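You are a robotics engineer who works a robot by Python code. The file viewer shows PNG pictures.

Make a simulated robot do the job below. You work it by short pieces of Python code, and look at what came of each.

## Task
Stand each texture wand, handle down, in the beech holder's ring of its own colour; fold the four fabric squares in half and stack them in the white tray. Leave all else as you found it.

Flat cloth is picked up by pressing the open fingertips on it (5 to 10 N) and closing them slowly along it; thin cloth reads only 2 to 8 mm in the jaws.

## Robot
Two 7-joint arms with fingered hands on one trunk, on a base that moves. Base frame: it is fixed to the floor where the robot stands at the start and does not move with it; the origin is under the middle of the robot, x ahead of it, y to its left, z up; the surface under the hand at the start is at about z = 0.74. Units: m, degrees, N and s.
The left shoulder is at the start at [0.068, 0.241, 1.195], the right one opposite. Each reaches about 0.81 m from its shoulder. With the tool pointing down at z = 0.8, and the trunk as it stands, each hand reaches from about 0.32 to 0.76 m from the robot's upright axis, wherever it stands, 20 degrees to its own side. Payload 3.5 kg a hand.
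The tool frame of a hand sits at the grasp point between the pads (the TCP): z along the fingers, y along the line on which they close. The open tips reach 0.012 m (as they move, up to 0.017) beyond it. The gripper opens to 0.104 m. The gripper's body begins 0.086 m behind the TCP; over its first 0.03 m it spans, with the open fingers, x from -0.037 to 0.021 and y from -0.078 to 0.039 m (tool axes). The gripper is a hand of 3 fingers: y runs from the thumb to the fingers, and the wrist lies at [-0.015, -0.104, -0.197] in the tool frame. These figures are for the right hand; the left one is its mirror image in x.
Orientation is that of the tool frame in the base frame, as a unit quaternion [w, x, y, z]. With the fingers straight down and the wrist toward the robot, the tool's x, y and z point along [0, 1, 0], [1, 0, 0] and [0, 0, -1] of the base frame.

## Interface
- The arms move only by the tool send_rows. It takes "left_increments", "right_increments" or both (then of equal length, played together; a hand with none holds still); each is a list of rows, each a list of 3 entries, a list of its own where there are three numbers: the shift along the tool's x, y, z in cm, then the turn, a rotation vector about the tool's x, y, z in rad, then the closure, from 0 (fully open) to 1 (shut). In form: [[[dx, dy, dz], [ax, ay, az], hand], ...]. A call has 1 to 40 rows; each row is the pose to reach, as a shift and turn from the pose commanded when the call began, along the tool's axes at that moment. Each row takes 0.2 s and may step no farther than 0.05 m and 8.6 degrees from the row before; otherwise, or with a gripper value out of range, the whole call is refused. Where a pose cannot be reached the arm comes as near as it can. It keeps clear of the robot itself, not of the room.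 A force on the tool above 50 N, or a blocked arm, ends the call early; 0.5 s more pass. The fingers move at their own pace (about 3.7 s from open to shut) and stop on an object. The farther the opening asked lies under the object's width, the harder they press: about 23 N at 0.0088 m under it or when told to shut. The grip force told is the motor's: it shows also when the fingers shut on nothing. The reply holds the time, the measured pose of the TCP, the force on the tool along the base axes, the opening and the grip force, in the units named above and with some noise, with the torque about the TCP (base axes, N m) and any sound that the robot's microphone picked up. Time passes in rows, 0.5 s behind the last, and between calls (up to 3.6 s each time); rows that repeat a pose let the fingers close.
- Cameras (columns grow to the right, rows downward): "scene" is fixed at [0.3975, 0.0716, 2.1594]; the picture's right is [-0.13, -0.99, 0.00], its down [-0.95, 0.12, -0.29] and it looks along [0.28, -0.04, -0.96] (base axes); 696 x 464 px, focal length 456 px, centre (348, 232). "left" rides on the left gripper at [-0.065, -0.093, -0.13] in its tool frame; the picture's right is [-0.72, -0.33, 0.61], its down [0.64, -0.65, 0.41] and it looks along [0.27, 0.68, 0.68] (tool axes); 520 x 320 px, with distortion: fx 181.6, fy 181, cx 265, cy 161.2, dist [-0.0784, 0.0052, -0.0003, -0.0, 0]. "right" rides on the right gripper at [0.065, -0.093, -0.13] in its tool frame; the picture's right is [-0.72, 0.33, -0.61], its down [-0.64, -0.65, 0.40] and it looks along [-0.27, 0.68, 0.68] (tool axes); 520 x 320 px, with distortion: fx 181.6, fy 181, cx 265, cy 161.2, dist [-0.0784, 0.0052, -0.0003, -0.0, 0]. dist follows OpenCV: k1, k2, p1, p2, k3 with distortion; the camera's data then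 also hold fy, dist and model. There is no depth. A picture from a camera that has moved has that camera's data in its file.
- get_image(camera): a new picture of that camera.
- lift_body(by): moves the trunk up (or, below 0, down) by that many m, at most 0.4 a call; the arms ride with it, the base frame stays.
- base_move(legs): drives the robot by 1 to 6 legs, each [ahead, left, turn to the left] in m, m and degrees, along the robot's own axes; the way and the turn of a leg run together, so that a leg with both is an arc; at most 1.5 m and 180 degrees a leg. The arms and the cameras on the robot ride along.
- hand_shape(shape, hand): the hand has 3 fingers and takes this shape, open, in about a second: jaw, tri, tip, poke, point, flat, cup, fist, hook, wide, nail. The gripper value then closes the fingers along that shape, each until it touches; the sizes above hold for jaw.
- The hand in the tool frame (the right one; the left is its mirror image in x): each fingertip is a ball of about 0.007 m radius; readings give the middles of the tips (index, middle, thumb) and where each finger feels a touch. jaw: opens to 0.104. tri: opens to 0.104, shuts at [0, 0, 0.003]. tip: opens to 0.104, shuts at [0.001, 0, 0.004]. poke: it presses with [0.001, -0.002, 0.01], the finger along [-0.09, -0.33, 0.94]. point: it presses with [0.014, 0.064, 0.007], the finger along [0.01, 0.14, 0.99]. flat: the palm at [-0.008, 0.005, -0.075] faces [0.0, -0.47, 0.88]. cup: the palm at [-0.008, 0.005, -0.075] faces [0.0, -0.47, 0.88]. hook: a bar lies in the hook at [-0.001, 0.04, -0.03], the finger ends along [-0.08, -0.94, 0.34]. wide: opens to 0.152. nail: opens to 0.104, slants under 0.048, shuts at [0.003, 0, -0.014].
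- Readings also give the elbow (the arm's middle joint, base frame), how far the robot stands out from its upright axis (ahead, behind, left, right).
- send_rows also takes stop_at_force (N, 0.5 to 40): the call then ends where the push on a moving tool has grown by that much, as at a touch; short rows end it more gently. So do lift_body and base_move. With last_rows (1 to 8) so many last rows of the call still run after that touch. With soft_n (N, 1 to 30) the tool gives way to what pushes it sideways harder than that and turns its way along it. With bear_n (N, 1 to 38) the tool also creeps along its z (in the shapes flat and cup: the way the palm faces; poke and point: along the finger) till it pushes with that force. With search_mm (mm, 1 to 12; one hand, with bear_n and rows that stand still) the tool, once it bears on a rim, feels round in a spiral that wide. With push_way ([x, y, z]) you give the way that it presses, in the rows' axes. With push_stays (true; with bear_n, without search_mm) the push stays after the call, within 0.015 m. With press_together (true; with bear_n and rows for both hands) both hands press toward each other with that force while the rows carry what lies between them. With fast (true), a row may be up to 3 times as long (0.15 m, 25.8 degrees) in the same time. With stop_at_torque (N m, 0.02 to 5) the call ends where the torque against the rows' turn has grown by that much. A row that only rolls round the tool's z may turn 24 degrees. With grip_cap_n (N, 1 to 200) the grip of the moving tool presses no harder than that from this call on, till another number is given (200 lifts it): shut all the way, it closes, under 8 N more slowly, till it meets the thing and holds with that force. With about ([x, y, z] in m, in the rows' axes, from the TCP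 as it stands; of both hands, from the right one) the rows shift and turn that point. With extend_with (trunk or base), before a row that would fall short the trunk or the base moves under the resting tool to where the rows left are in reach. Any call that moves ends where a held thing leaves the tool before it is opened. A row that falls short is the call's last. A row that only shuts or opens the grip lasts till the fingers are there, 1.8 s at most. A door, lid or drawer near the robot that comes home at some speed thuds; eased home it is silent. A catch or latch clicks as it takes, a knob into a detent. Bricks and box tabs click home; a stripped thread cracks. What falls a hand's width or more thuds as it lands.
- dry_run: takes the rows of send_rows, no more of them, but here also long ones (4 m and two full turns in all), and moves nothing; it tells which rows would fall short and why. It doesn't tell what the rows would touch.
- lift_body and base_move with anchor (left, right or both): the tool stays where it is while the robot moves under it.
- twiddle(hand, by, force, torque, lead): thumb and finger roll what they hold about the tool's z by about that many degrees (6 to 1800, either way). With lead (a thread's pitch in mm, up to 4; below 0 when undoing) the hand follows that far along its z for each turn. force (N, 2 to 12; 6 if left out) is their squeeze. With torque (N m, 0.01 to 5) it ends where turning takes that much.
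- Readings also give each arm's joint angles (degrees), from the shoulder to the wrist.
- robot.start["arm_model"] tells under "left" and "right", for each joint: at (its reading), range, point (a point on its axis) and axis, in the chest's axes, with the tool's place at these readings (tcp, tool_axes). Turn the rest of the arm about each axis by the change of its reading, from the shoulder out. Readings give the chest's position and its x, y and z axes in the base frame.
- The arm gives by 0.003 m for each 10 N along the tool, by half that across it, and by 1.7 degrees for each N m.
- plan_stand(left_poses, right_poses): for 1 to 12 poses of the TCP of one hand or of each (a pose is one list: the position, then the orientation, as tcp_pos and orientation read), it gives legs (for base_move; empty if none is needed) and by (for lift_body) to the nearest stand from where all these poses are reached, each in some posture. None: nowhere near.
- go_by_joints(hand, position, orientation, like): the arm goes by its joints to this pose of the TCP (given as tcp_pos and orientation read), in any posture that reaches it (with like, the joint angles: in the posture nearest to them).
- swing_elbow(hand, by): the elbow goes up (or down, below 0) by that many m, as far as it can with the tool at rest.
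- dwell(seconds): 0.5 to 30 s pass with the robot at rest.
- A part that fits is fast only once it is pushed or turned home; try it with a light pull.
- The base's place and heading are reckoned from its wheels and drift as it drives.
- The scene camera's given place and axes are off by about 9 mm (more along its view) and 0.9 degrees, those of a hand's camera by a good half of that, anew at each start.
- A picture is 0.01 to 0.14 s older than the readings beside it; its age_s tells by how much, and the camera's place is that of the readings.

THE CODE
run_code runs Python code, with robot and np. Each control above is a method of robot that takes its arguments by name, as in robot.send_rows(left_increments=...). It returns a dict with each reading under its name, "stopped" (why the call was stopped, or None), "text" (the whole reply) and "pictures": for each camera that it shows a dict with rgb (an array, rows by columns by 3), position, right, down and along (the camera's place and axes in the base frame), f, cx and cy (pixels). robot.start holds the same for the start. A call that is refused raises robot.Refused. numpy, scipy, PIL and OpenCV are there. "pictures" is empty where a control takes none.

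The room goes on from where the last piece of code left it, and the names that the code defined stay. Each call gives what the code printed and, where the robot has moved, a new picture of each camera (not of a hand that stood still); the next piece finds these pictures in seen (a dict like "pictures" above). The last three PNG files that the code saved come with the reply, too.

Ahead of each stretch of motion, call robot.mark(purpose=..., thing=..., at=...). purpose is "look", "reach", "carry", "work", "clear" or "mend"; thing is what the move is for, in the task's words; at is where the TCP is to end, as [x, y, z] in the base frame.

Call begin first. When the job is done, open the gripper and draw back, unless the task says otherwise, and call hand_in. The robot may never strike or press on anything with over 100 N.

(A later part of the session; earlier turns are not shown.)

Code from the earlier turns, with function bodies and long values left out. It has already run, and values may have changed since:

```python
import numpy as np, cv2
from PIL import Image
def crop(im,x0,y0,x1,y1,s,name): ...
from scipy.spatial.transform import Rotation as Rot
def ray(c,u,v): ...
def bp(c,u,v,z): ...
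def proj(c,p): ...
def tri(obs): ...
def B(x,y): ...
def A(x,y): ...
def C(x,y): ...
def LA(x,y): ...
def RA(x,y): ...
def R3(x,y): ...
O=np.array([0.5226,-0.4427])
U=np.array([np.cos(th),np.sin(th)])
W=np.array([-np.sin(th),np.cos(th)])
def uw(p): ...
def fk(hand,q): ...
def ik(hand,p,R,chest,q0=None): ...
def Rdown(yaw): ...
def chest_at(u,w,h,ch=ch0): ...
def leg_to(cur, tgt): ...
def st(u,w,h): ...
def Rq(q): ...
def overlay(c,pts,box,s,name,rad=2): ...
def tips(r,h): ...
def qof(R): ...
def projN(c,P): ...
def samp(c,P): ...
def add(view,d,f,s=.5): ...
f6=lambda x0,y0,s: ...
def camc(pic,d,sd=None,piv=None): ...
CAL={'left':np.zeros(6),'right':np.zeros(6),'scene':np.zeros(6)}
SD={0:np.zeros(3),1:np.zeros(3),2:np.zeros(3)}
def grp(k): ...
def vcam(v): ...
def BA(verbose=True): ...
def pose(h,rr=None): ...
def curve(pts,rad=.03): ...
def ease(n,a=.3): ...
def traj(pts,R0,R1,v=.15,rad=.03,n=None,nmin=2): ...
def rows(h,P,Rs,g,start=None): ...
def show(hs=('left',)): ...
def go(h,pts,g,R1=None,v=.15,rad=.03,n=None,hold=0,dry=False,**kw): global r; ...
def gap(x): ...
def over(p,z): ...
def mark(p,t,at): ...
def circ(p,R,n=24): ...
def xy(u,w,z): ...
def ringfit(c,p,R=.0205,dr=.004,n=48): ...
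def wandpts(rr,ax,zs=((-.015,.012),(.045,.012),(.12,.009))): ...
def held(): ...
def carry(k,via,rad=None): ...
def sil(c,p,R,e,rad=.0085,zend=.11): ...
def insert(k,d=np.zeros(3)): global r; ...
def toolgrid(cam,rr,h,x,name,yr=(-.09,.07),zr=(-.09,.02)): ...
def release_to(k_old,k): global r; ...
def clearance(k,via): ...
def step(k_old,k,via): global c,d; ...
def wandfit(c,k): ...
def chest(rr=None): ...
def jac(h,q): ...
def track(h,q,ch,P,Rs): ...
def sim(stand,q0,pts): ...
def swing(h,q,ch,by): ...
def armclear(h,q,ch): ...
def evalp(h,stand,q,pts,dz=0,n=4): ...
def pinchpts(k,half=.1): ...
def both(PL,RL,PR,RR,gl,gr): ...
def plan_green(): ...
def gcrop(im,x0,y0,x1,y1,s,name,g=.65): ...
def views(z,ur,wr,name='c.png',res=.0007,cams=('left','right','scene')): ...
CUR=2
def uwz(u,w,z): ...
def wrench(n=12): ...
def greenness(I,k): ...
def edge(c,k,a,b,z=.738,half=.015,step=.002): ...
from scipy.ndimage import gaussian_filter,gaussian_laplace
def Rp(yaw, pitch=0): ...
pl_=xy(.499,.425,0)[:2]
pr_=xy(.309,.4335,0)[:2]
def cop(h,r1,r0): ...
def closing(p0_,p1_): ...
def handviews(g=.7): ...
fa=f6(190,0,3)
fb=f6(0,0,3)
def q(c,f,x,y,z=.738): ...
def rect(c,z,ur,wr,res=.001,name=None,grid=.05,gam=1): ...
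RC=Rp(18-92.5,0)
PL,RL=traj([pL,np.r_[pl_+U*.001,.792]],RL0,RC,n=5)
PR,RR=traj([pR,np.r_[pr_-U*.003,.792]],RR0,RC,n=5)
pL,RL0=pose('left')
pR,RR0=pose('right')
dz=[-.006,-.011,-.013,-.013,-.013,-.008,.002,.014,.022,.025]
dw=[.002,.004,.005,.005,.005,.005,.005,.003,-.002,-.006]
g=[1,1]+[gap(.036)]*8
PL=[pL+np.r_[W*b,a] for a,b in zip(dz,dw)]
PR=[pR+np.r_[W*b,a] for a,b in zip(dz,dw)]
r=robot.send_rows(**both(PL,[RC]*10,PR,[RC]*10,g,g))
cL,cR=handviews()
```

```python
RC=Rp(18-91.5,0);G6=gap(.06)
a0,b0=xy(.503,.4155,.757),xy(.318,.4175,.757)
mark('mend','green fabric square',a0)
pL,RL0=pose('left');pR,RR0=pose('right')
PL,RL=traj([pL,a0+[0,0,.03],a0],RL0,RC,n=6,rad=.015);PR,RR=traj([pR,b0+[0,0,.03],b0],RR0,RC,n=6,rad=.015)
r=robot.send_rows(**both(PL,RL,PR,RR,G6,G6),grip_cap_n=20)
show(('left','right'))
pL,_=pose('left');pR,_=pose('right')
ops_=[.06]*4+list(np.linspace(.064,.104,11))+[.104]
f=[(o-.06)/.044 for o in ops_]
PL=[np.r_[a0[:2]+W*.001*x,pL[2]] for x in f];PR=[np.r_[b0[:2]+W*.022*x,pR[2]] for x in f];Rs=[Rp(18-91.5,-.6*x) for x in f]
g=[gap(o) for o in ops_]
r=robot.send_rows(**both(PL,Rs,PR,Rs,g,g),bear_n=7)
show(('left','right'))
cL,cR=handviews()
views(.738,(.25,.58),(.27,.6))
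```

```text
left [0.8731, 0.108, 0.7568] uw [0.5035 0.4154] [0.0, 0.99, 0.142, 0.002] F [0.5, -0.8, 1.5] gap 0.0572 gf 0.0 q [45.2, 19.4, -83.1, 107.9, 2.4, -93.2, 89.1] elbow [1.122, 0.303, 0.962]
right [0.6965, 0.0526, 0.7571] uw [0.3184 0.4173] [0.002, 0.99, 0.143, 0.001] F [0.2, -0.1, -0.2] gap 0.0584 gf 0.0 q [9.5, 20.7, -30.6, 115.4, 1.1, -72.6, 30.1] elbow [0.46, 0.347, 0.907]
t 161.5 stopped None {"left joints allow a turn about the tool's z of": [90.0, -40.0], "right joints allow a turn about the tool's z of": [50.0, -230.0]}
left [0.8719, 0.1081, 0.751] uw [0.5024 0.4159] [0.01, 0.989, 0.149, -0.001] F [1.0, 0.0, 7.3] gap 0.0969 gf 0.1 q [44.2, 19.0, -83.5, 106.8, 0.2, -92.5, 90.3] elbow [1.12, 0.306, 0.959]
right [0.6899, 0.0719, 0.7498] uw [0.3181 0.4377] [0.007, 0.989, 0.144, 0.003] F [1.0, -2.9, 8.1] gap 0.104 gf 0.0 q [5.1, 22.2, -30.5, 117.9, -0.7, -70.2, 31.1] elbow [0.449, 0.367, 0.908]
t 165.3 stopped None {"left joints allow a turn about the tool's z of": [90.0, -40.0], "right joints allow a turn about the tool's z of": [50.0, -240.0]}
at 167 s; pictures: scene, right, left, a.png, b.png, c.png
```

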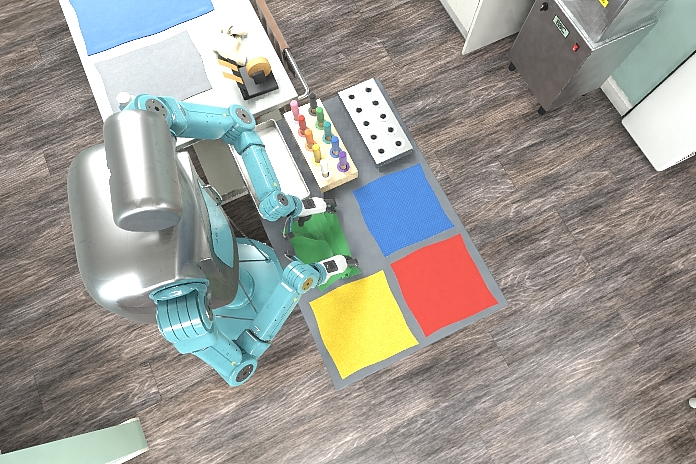

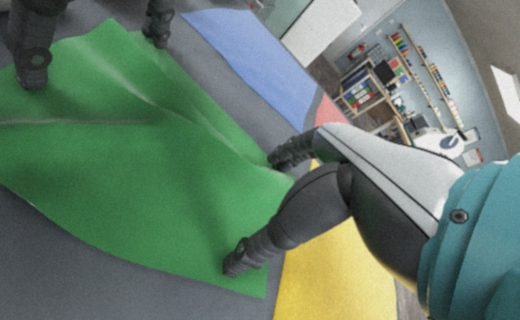

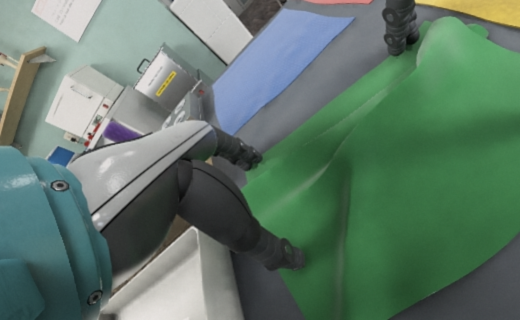

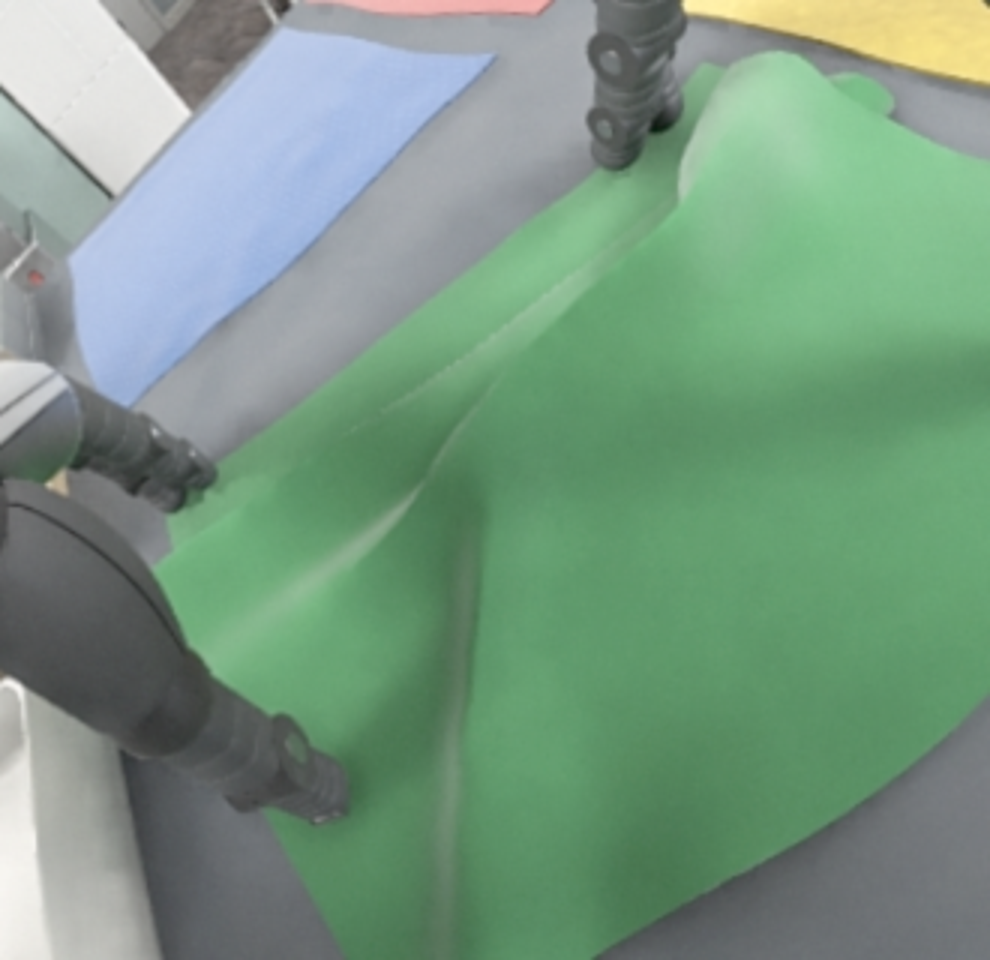

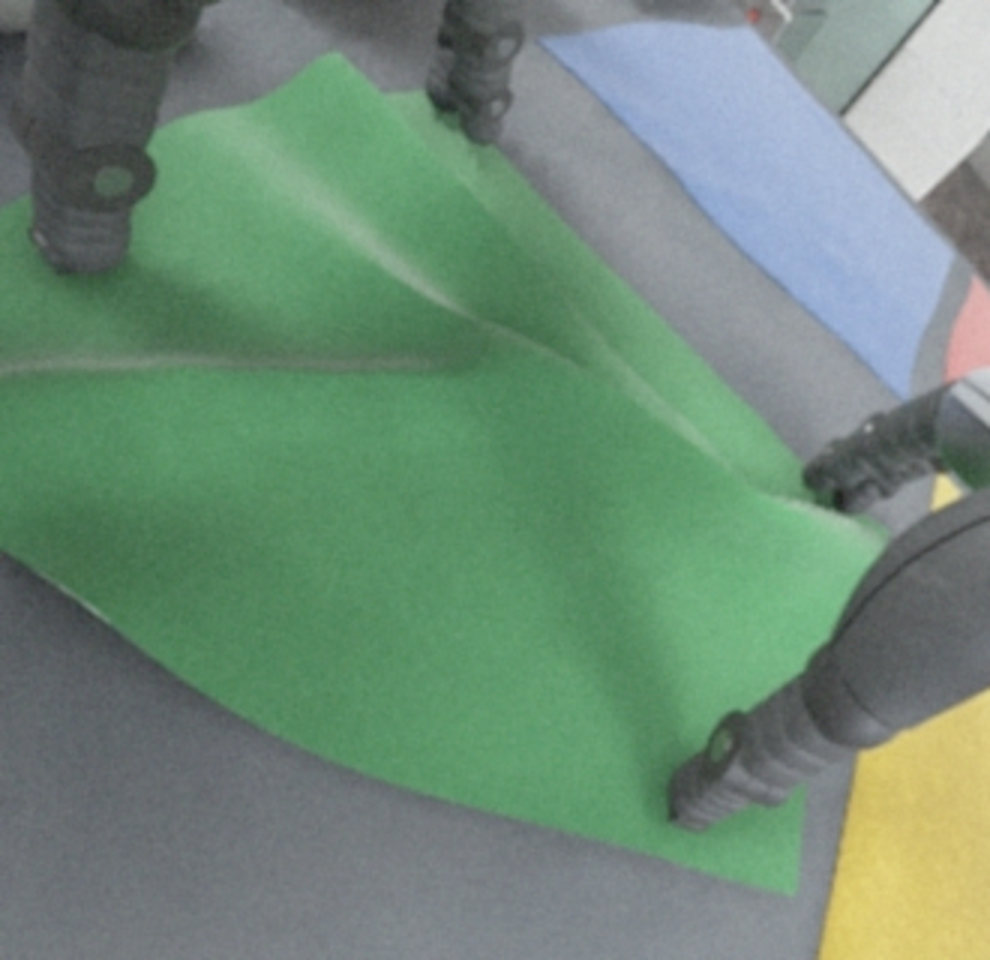

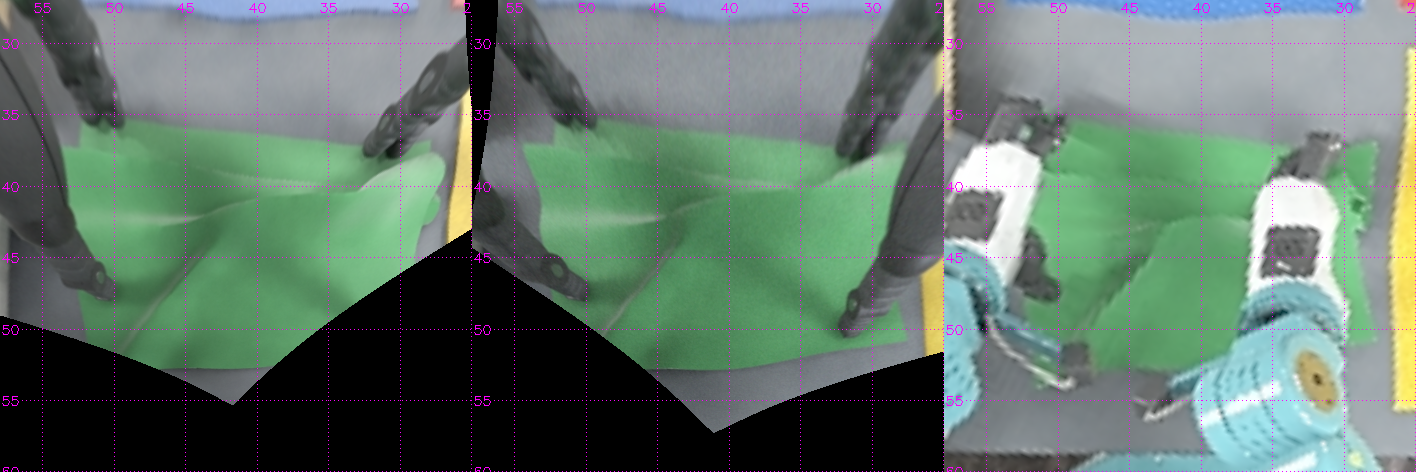

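```python
RC=Rp(18-91.5,0)
pL,RL0=pose('left');pR,RR0=pose('right')
mark('mend','green fabric square',xy(.5,.44,.81))
PL,RL=traj([pL,pL+[0,0,.04],xy(.5,.44,.812)],RL0,RC,n=7,rad=.02);PR,RR=traj([pR,pR+[0,0,.04],xy(.31,.44,.812)],RR0,RC,n=7,rad=.02)
g=[0,0,0]+[gap(.07)]*4
r=robot.send_rows(**both(PL,RL,PR,RR,g,g))
show(('left','right'))
def avgpic(h,n=6):
    ps=[robot.get_image(camera=h)['pictures'][h] for i in range(n)];p=dict(ps[0]);p['rgb']=np.mean([q['rgb'] for q in ps],0).round().astype(np.uint8)
    return camc(p,CAL[h],None if h=='scene' else SD[CUR])
cL,cR,cS=avgpic('left'),avgpic('right'),avgpic('scene')
def enh(c,box,s,name=None,lo=None,hi=None,k=1):
    x0,y0,x1,y1=box;im=c['rgb'][y0:y1,x0:x1].astype(np.float32)
    im=cv2.resize(im,None,fx=s,fy=s,interpolation=cv2.INTER_CUBIC);g=np.log(im.sum(2)+30)
    d=g-gaussian_filter(g,5*s);im=np.clip(255*(np.clip(im,0,255)/255)**.8*np.exp(1.8*k*np.clip(d,-.2,.2))[...,None],0,255).astype(np.uint8)
    if name: Image.fromarray(im).save(name)
    return im
enh(cL,(240,40,520,320),4,'a.png');enh(cR,(0,40,290,320),4,'b.png');enh(cS,(270,190,380,300),9,'c.png');
```

```text
left [0.8623, 0.1306, 0.8093] uw [0.5002 0.4403] [-0.003, 0.99, 0.143, 0.001] F [0.8, -0.7, 0.5] gap 0.068 gf 0.2 q [46.6, 18.1, -81.3, 118.1, 4.5, -104.9, 88.4] elbow [1.117, 0.295, 0.966]
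right [0.6802, 0.0731, 0.8077] uw [0.3093 0.4419] [-0.001, 0.99, 0.144, -0.001] F [0.6, 0.0, -0.4] gap 0.0684 gf 0.1 q [8.3, 23.4, -27.8, 127.7, 4.2, -83.0, 29.1] elbow [0.445, 0.35, 0.912]
t 168.7 stopped None {"left joints allow a turn about the tool's z of": [270.0, -20.0], "right joints allow a turn about the tool's z of": [60.0, -240.0]}
at 169 s; pictures: scene, right, left, a.png, b.png, c.png
```

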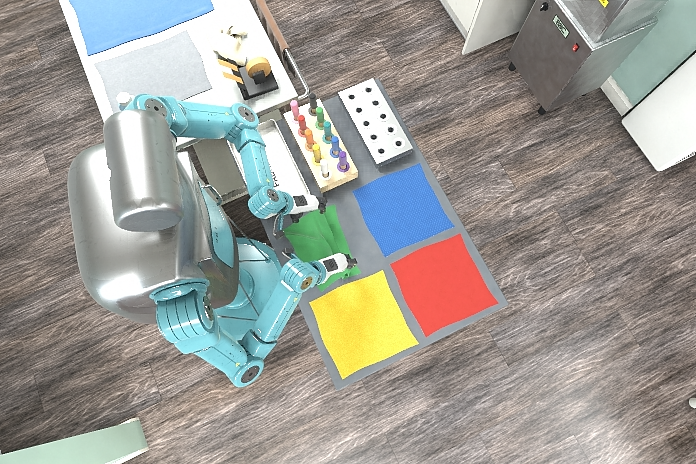

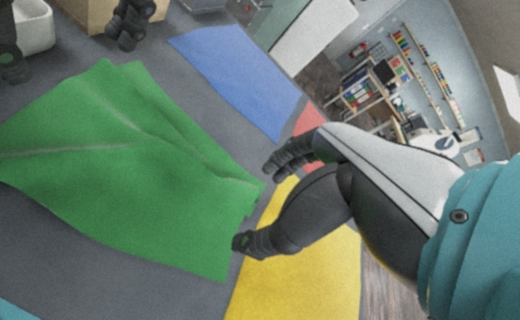

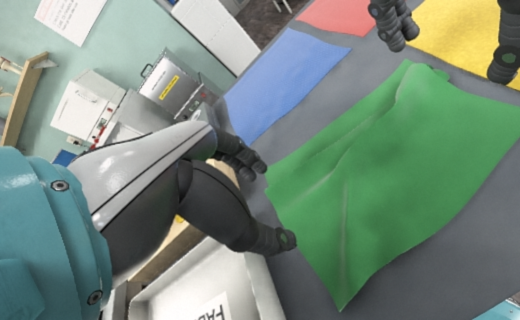

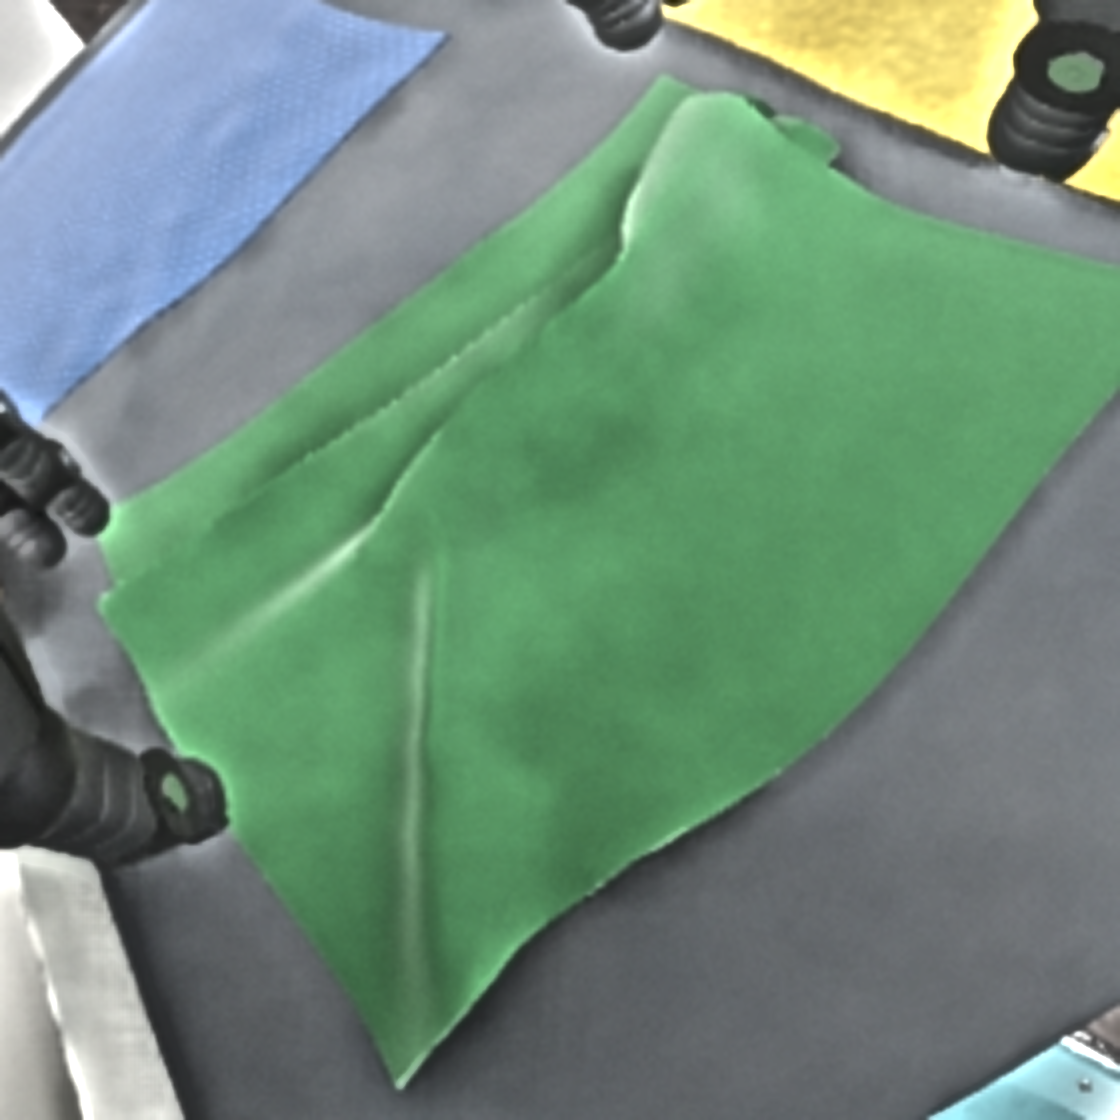

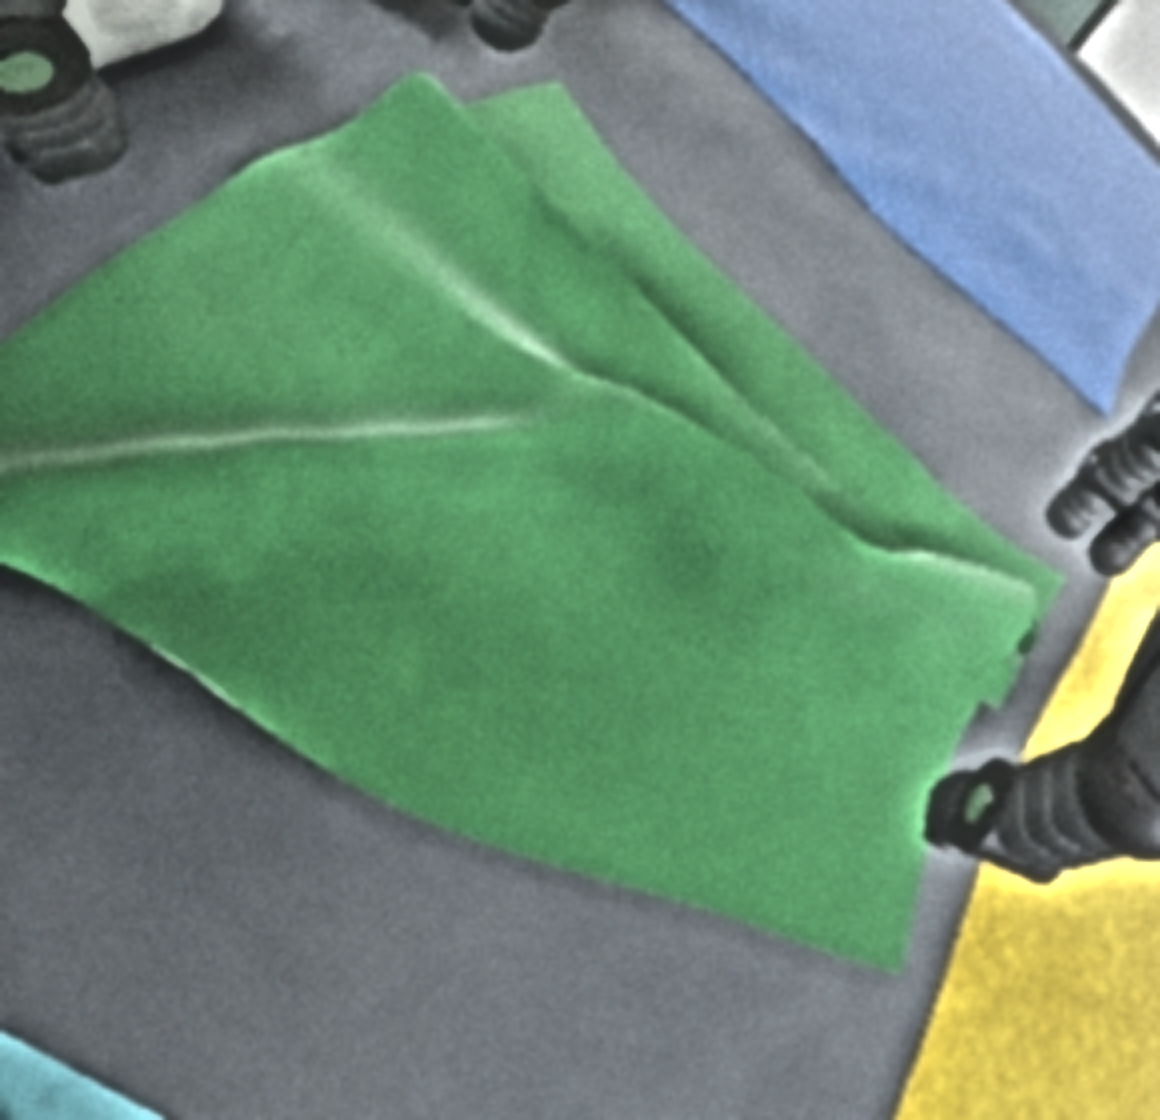

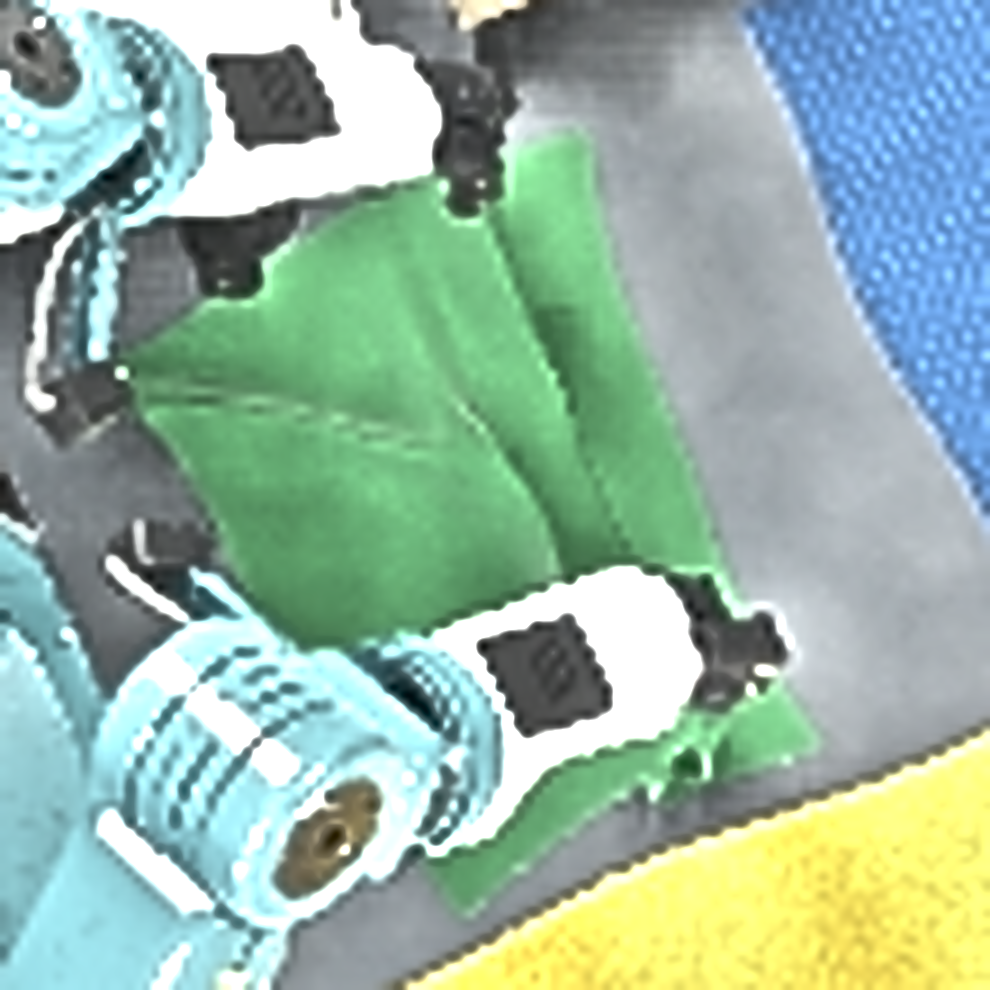

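```python
fa=f6(240,40,4);fb=f6(0,40,4);fc=f6(270,190,9)
def T(n,a,b=None,c=None):
    ob=[(cc,*f(*x)) for cc,f,x in ((cL,fa,a),(cR,fb,b),(cS,fc,c)) if x]
    p,e=tri(ob);print(n,np.round(uw(p),3),round(p[2],3),[x.tolist() for x in e]);return p
T('far-left',None,(557,82),(585,130))
T('left crest',(100,597),(418,73))
T('left hump',(157,712),(265,158))
T('near-left',(400,1090),None,(128,358))
T('far-right',(662,74),(1064,578),(822,745))
T('right crest',(715,93),(1035,592))
T('right tab',(838,155),(1003,703),(655,797))
T('right kink',(625,258),(880,548))
T('centre',(385,515),(578,373),(455,400))
T('near-right',None,(900,972),(468,915))
T('right edge meets tab',(830,167),(982,705))
def pl(c,f,x,y,z): return np.round(uw(bp(c,*f(x,y),z)),3)
# crest lines from left+scene cameras
def line3(c1,f1,pts1,c2,f2,pts2):
    pts2=np.array([f2(*p) for p in pts2]);D=np.concatenate([np.linspace(a,b,30) for a,b in zip(pts2[:-1],pts2[1:])])
    for p in pts1:
        best=min((np.linalg.norm(proj(c2,bp(c1,*f1(*p),z))-D,axis=1).min(),z) for z in np.arange(.73,.8,.001))
        print('   ',pl(c1,f1,*p,best[1]),round(best[1],3),round(best[0],2))
print('far ridge');line3(cL,fa,[(200,535),(290,465),(380,410),(470,348),(540,300)],cS,fc,[(480,205),(520,290),(570,405),(590,470),(640,560)])
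print('near ridge');line3(cL,fa,[(230,635),(320,570),(385,515),(440,430),(500,365)],cS,fc,[(395,220),(425,320),(455,400),(510,465),(548,530),(562,575)])
```

```text
far-left [0.519 0.344] 0.738 [[-0.2, -0.2], [0.1, 0.1]]
left crest [0.521 0.394] 0.761 [[0.5, 0.5], [0.5, -0.6]]
left hump [0.528 0.432] 0.744 [[0.9, 1.0], [1.1, -1.2]]
near-left [0.485 0.534] 0.823 [[-7.8, -7.6], [-1.1, 1.2]]
far-right [0.277 0.368] 0.738 [[1.2, -0.2], [-0.2, -0.4], [0.1, -0.2]]
right crest [0.297 0.403] 0.764 [[-1.0, -1.0], [-0.8, 0.9]]
right tab [0.284 0.43 ] 0.743 [[0.7, -2.0], [-1.8, -0.3], [0.1, 0.2]]
right kink [0.345 0.42 ] 0.757 [[-0.5, -0.4], [-0.4, 0.4]]
centre [0.437 0.433] 0.758 [[-1.6, 0.3], [-2.6, -2.7], [0.5, 1.5]]
near-right [0.277 0.507] 0.739 [[0.3, -1.0], [-0.2, 0.2]]
right edge meets tab [0.284 0.428] 0.733 [[0.6, 0.4], [0.3, -0.5]]
far ridge
    [0.484 0.392] 0.75 0.13
    [0.447 0.394] 0.749 0.11
    [0.415 0.397] 0.744 0.09
    [0.383 0.398] 0.739 0.04
    [0.36  0.402] 0.74 2.05
near ridge
    [0.494 0.425] 0.745 0.09
    [0.459 0.43 ] 0.75 0.07
    [0.436 0.429] 0.75 0.11
    [0.41  0.424] 0.758 0.1
    [0.387 0.423] 0.761 0.12
at 169 s; pictures: none, as the robot has not moved
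```

```python
def Rh(h,yaw,pitch=0,roll=0):  # roll>0: top of the hand leans outward
    s=1 if h=='left' else -1
    return Rdown(yaw)@Rot.from_euler('y',-s*roll,degrees=True).as_matrix()@Rot.from_euler('x',pitch,degrees=True).as_matrix()
RLh,RRh=Rh('left',18-91,-3,14),Rh('right',18-88,0,14)
a0,b0=xy(.432,.443,.765),xy(.313,.414,.765)
print('cams',uw(a0+RLh@[-.065,-.093,-.13]),uw(b0+RRh@[.065,-.093,-.13]))
pL,RL0=pose('left');pR,RR0=pose('right')
PL,RL=traj([pL,a0+[0,0,.03],a0],RL0,RLh,n=8,rad=.02);PR,RR=traj([pR,b0+[0,0,.03],b0],RR0,RRh,n=8,rad=.02)
a1,b1=xy(.432,.432,.752),xy(.313,.428,.752)
print(robot.dry_run(**both(PL+[a1,a1+[0,0,.07],a1+[0,0,.14]],RL+[RLh]*3,PR+[b1,b1+[0,0,.07],b1+[0,0,.14]],RR+[RRh]*3,gap(.056),gap(.06)))['text'])
o=track('left',r['left_joint angles'],chest(),PL+[a1,a1+[0,0,.07],a1+[0,0,.14]],RL+[RLh]*3);print(o[7],o[-1])
```

```text
cams [0.4009 0.5432] [0.3414 0.508 ]
every row is in reach
left fingertips at the last pose, as now bent (base frame): [[0.806, 0.061, 0.891], [0.822, 0.064, 0.887], [0.787, 0.141, 0.887]]
right fingertips at the last pose, as now bent (base frame): [[0.709, 0.024, 0.889], [0.694, 0.018, 0.885], [0.674, 0.101, 0.889]]
(array([ 41.0084,  13.794 , -84.4945, 106.7159,  -6.58  , -86.792 ,  99.4974]), array([1.0916, 0.3128, 0.9446]), np.float64(3.924592652407564e-08)) (array([  50.1245,   10.8839,  -75.0136,  121.6298,    4.9894, -105.9684,   92.175 ]), array([1.0839, 0.269 , 0.976 ]), np.float64(2.6717592212313583e-06))
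at 169 s; pictures: scene
```

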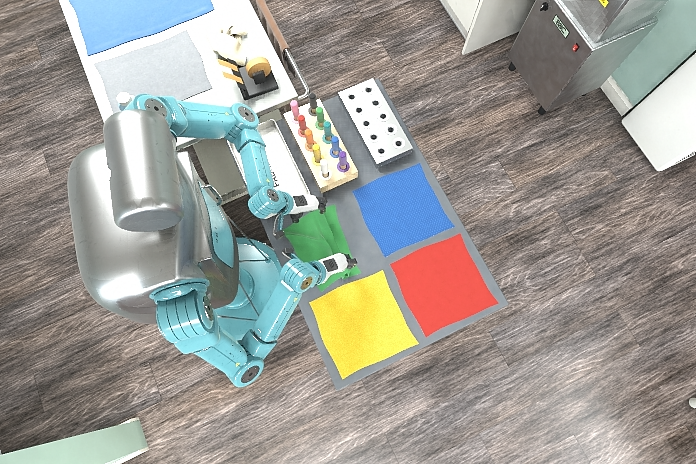

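```python
a0,b0=xy(.433,.443,.761),xy(.312,.414,.761)
mark('mend','green fabric square',a0)
PL,RL=traj([pL,a0+[0,0,.035],a0],RL0,RLh,n=8,rad=.02);PR,RR=traj([pR,b0+[0,0,.035],b0],RR0,RRh,n=8,rad=.02)
RL=[RL[min(7,int(i*1.3)+1)] for i in range(8)];RR=[RR[min(7,int(i*1.3)+1)] for i in range(8)]
r=robot.send_rows(**both(PL,RL,PR,RR,gap(.056),gap(.062)))
show(('left','right'));r0=r
for h in ('left','right'): print([(np.round(uw(t),3).tolist(),round(t[2],4)) for t in tips(r,h)])
cL,cR=avgpic('left'),avgpic('right')
enh(cL,(200,20,520,320),4,'a.png',k=.6);enh(cR,(0,20,320,320),4,'b.png',k=.6);
```

```text
left [0.7972, 0.1126, 0.7609] uw [0.4328 0.4433] [0.044, 0.981, 0.147, -0.117] F [0.4, -0.6, 0.7] gap 0.0557 gf 0.0 q [40.4, 14.0, -84.4, 106.3, -7.2, -86.0, 99.2] elbow [1.092, 0.315, 0.943]
right [0.6915, 0.0476, 0.7607] uw [0.3121 0.4141] [-0.024, 0.977, 0.173, 0.12] F [0.0, -0.2, 0.7] gap 0.0613 gf 0.0 q [7.9, 24.8, -21.7, 113.0, 23.6, -63.4, 22.7] elbow [0.436, 0.349, 0.915]
t 170.7 stopped None {"left joints allow a turn about the tool's z of": [230.0, -60.0], "right joints allow a turn about the tool's z of": [60.0, -200.0]}
[([0.426, 0.408], np.float64(0.7595)), ([0.442, 0.408], np.float64(0.7549)), ([0.432, 0.478], np.float64(0.7561))]
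[([0.321, 0.377], np.float64(0.7586)), ([0.304, 0.376], np.float64(0.7533)), ([0.311, 0.453], np.float64(0.7585))]
at 171 s; pictures: scene, right, left, a.png, b.png
```

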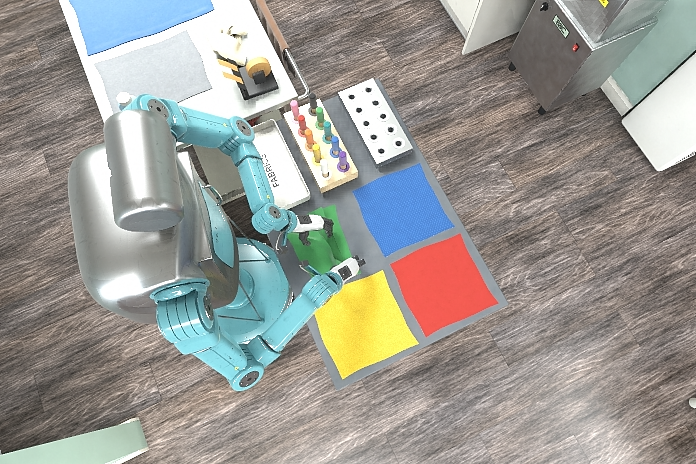

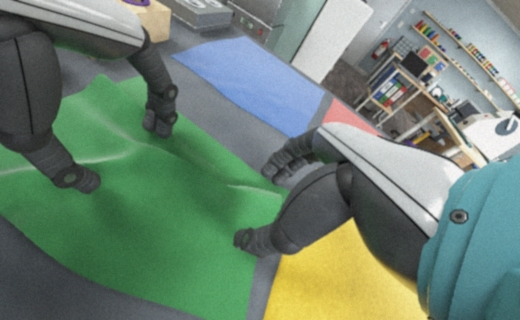

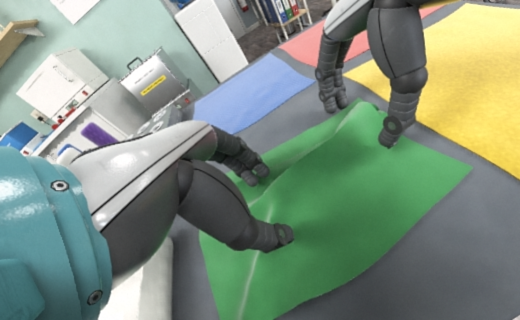

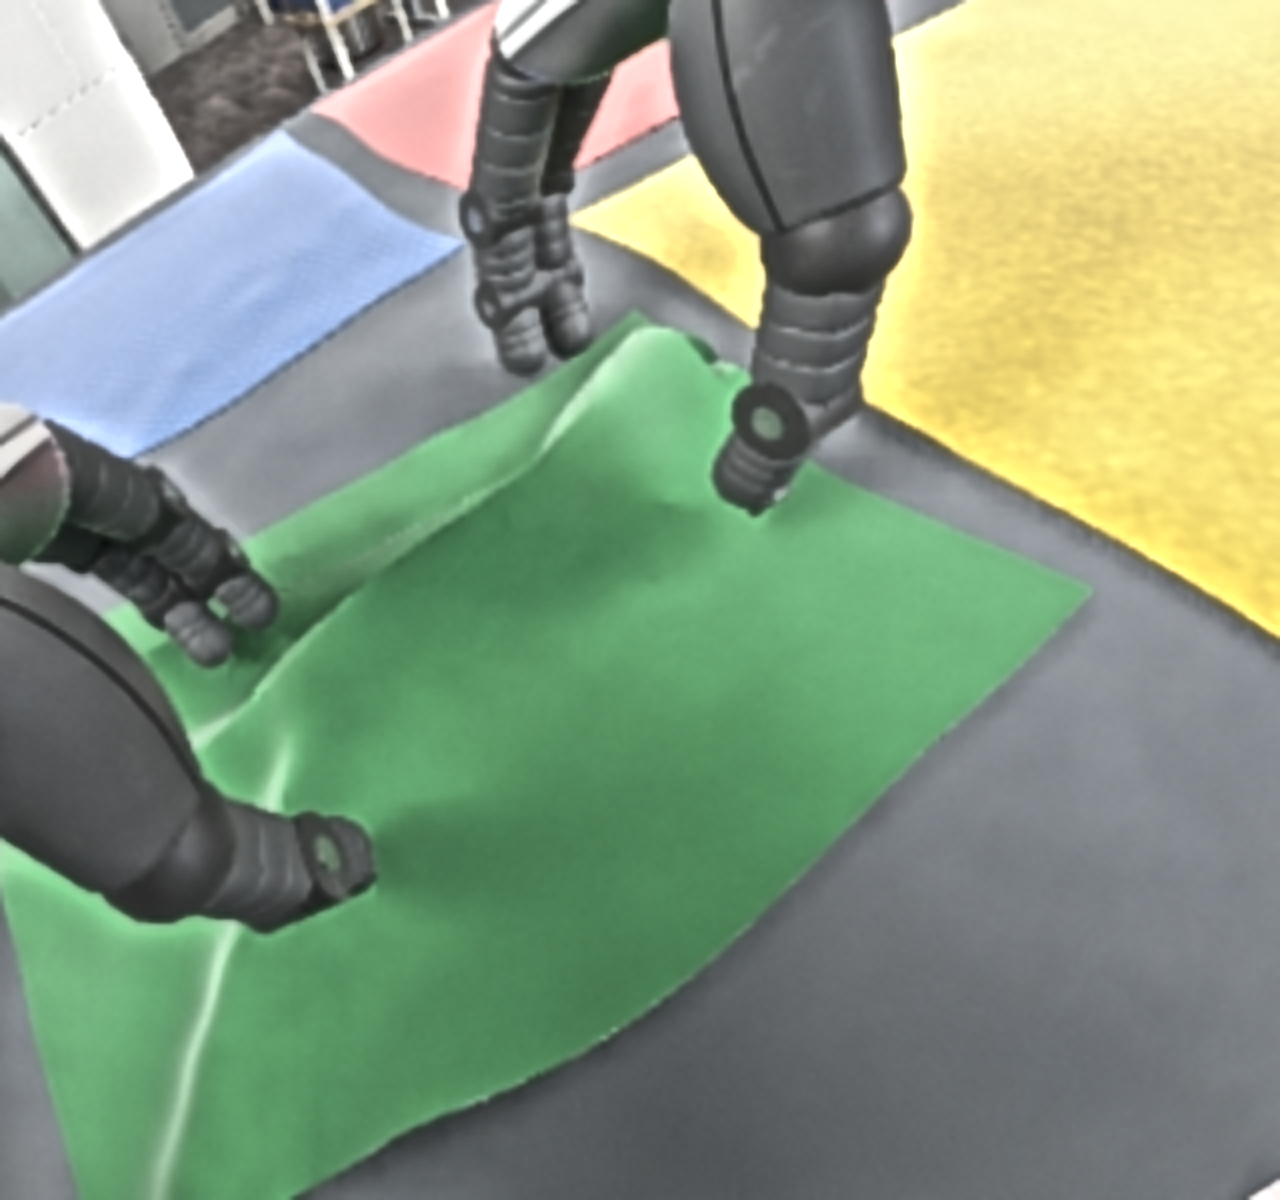

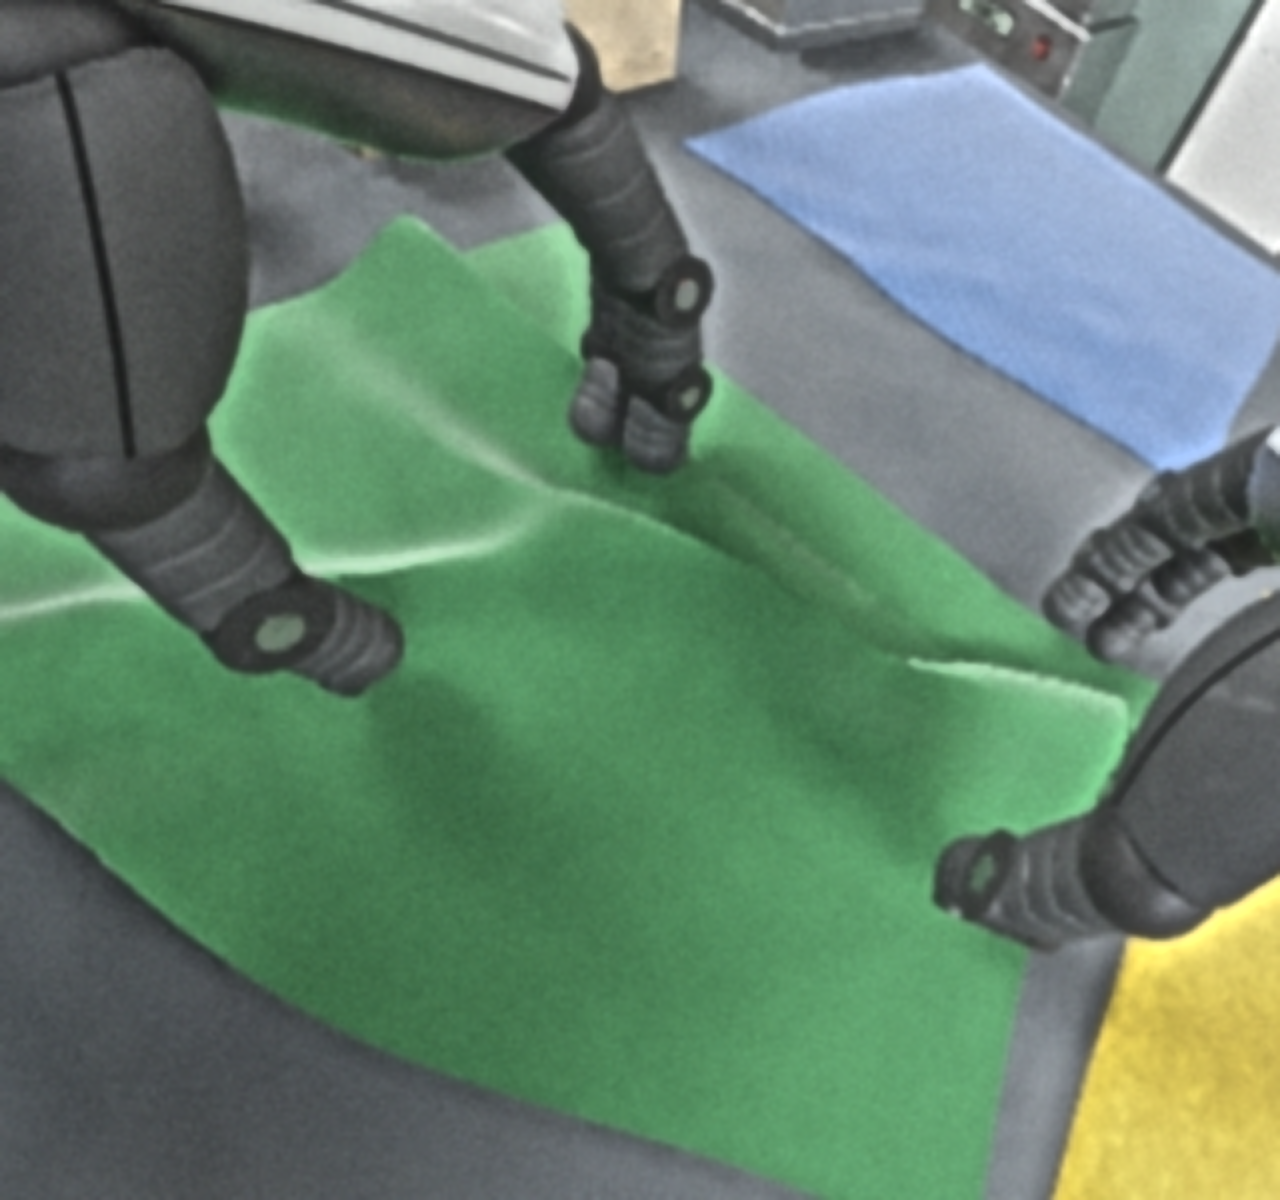

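```python
RRh=Rh('right',18-88,-4,14);RLh=Rh('left',18-91,-6.5,14)
mark('mend','green fabric square',xy(.312,.432,.754))
os_=[.062]*2+list(np.arange(.057,.003,-.0045))
P=[xy(.312,.414+.018*(.062-o)/.058,.7545) for o in os_]
r=robot.send_rows(right_increments=rows('right',P+P[-1:]*2,[RRh]*(len(P)+2),[gap(o) for o in os_]+[1,1]),grip_cap_n=10)
show(('right',));print(r['right_fingertips'])
z0=pose('left')[0][2]
os_=[.056]*5+list(np.arange(.052,.003,-.004))
P=[xy(.433,.443-.010*(.056-o)/.052,z0-.003) for o in os_]
r=robot.send_rows(left_increments=rows('left',P+P[-1:]*2,[RLh]*(len(P)+2),[gap(o) for o in os_]+[1,1]),bear_n=7,grip_cap_n=10)
show(('left','right'));print(r['left_fingertips'],r['right_fingertips'])
cL,cR=avgpic('left',3),avgpic('right',3)
enh(cL,(200,20,520,320),4,'a.png',k=.6);enh(cR,(0,20,320,320),4,'b.png',k=.6);
```

```text
right [0.6866, 0.0632, 0.7549] uw [0.3123 0.4305] [0.013, 0.978, 0.166, 0.126] F [0.3, -0.3, 1.3] gap 0.0093 gf 9.8 q [1.2, 25.2, -20.4, 116.2, 19.3, -56.8, 23.5] elbow [0.428, 0.381, 0.915]
t 174.4 stopped None {'left_mean force': [0.65, -0.16, 0.5], 'right_mean force': [0.26, -0.31, 1.38], "right joints allow a turn about the tool's z of": [50.0, -220.0]}
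[[0.0049, 0.0083, 0.003], [-0.0109, 0.0119, 0.003], [-0.0006, -0.0065, 0.001]]
left [0.7998, 0.0994, 0.7525] uw [0.4312 0.4299] [0.075, 0.979, 0.155, -0.113] F [2.6, -2.2, 6.5] gap 0.0126 gf 10.2 q [39.7, 13.1, -84.9, 102.7, -11.8, -84.1, 100.9] elbow [1.087, 0.318, 0.94]
right [0.6866, 0.0633, 0.755] uw [0.3123 0.4306] [0.014, 0.978, 0.166, 0.125] F [0.7, 0.1, 1.6] gap 0.0089 gf 10.1 q [1.2, 25.2, -20.4, 116.2, 19.3, -56.8, 23.5] elbow [0.428, 0.381, 0.915]
t 181.3 stopped None {'left_mean force': [2.43, -1.84, 6.2], 'right_mean force': [0.64, 0.12, 1.66], "left joints allow a turn about the tool's z of": [230.0, -60.0]}
[[-0.0054, 0.0108, 0.0034], [0.0108, 0.0136, 0.0012], [-0.001, -0.003, 0.0005]] [[0.0064, 0.0089, 0.0029], [-0.0112, 0.0104, 0.0032], [-0.0006, -0.0065, 0.001]]
at 181 s; pictures: scene, right, left, a.png, b.png
```

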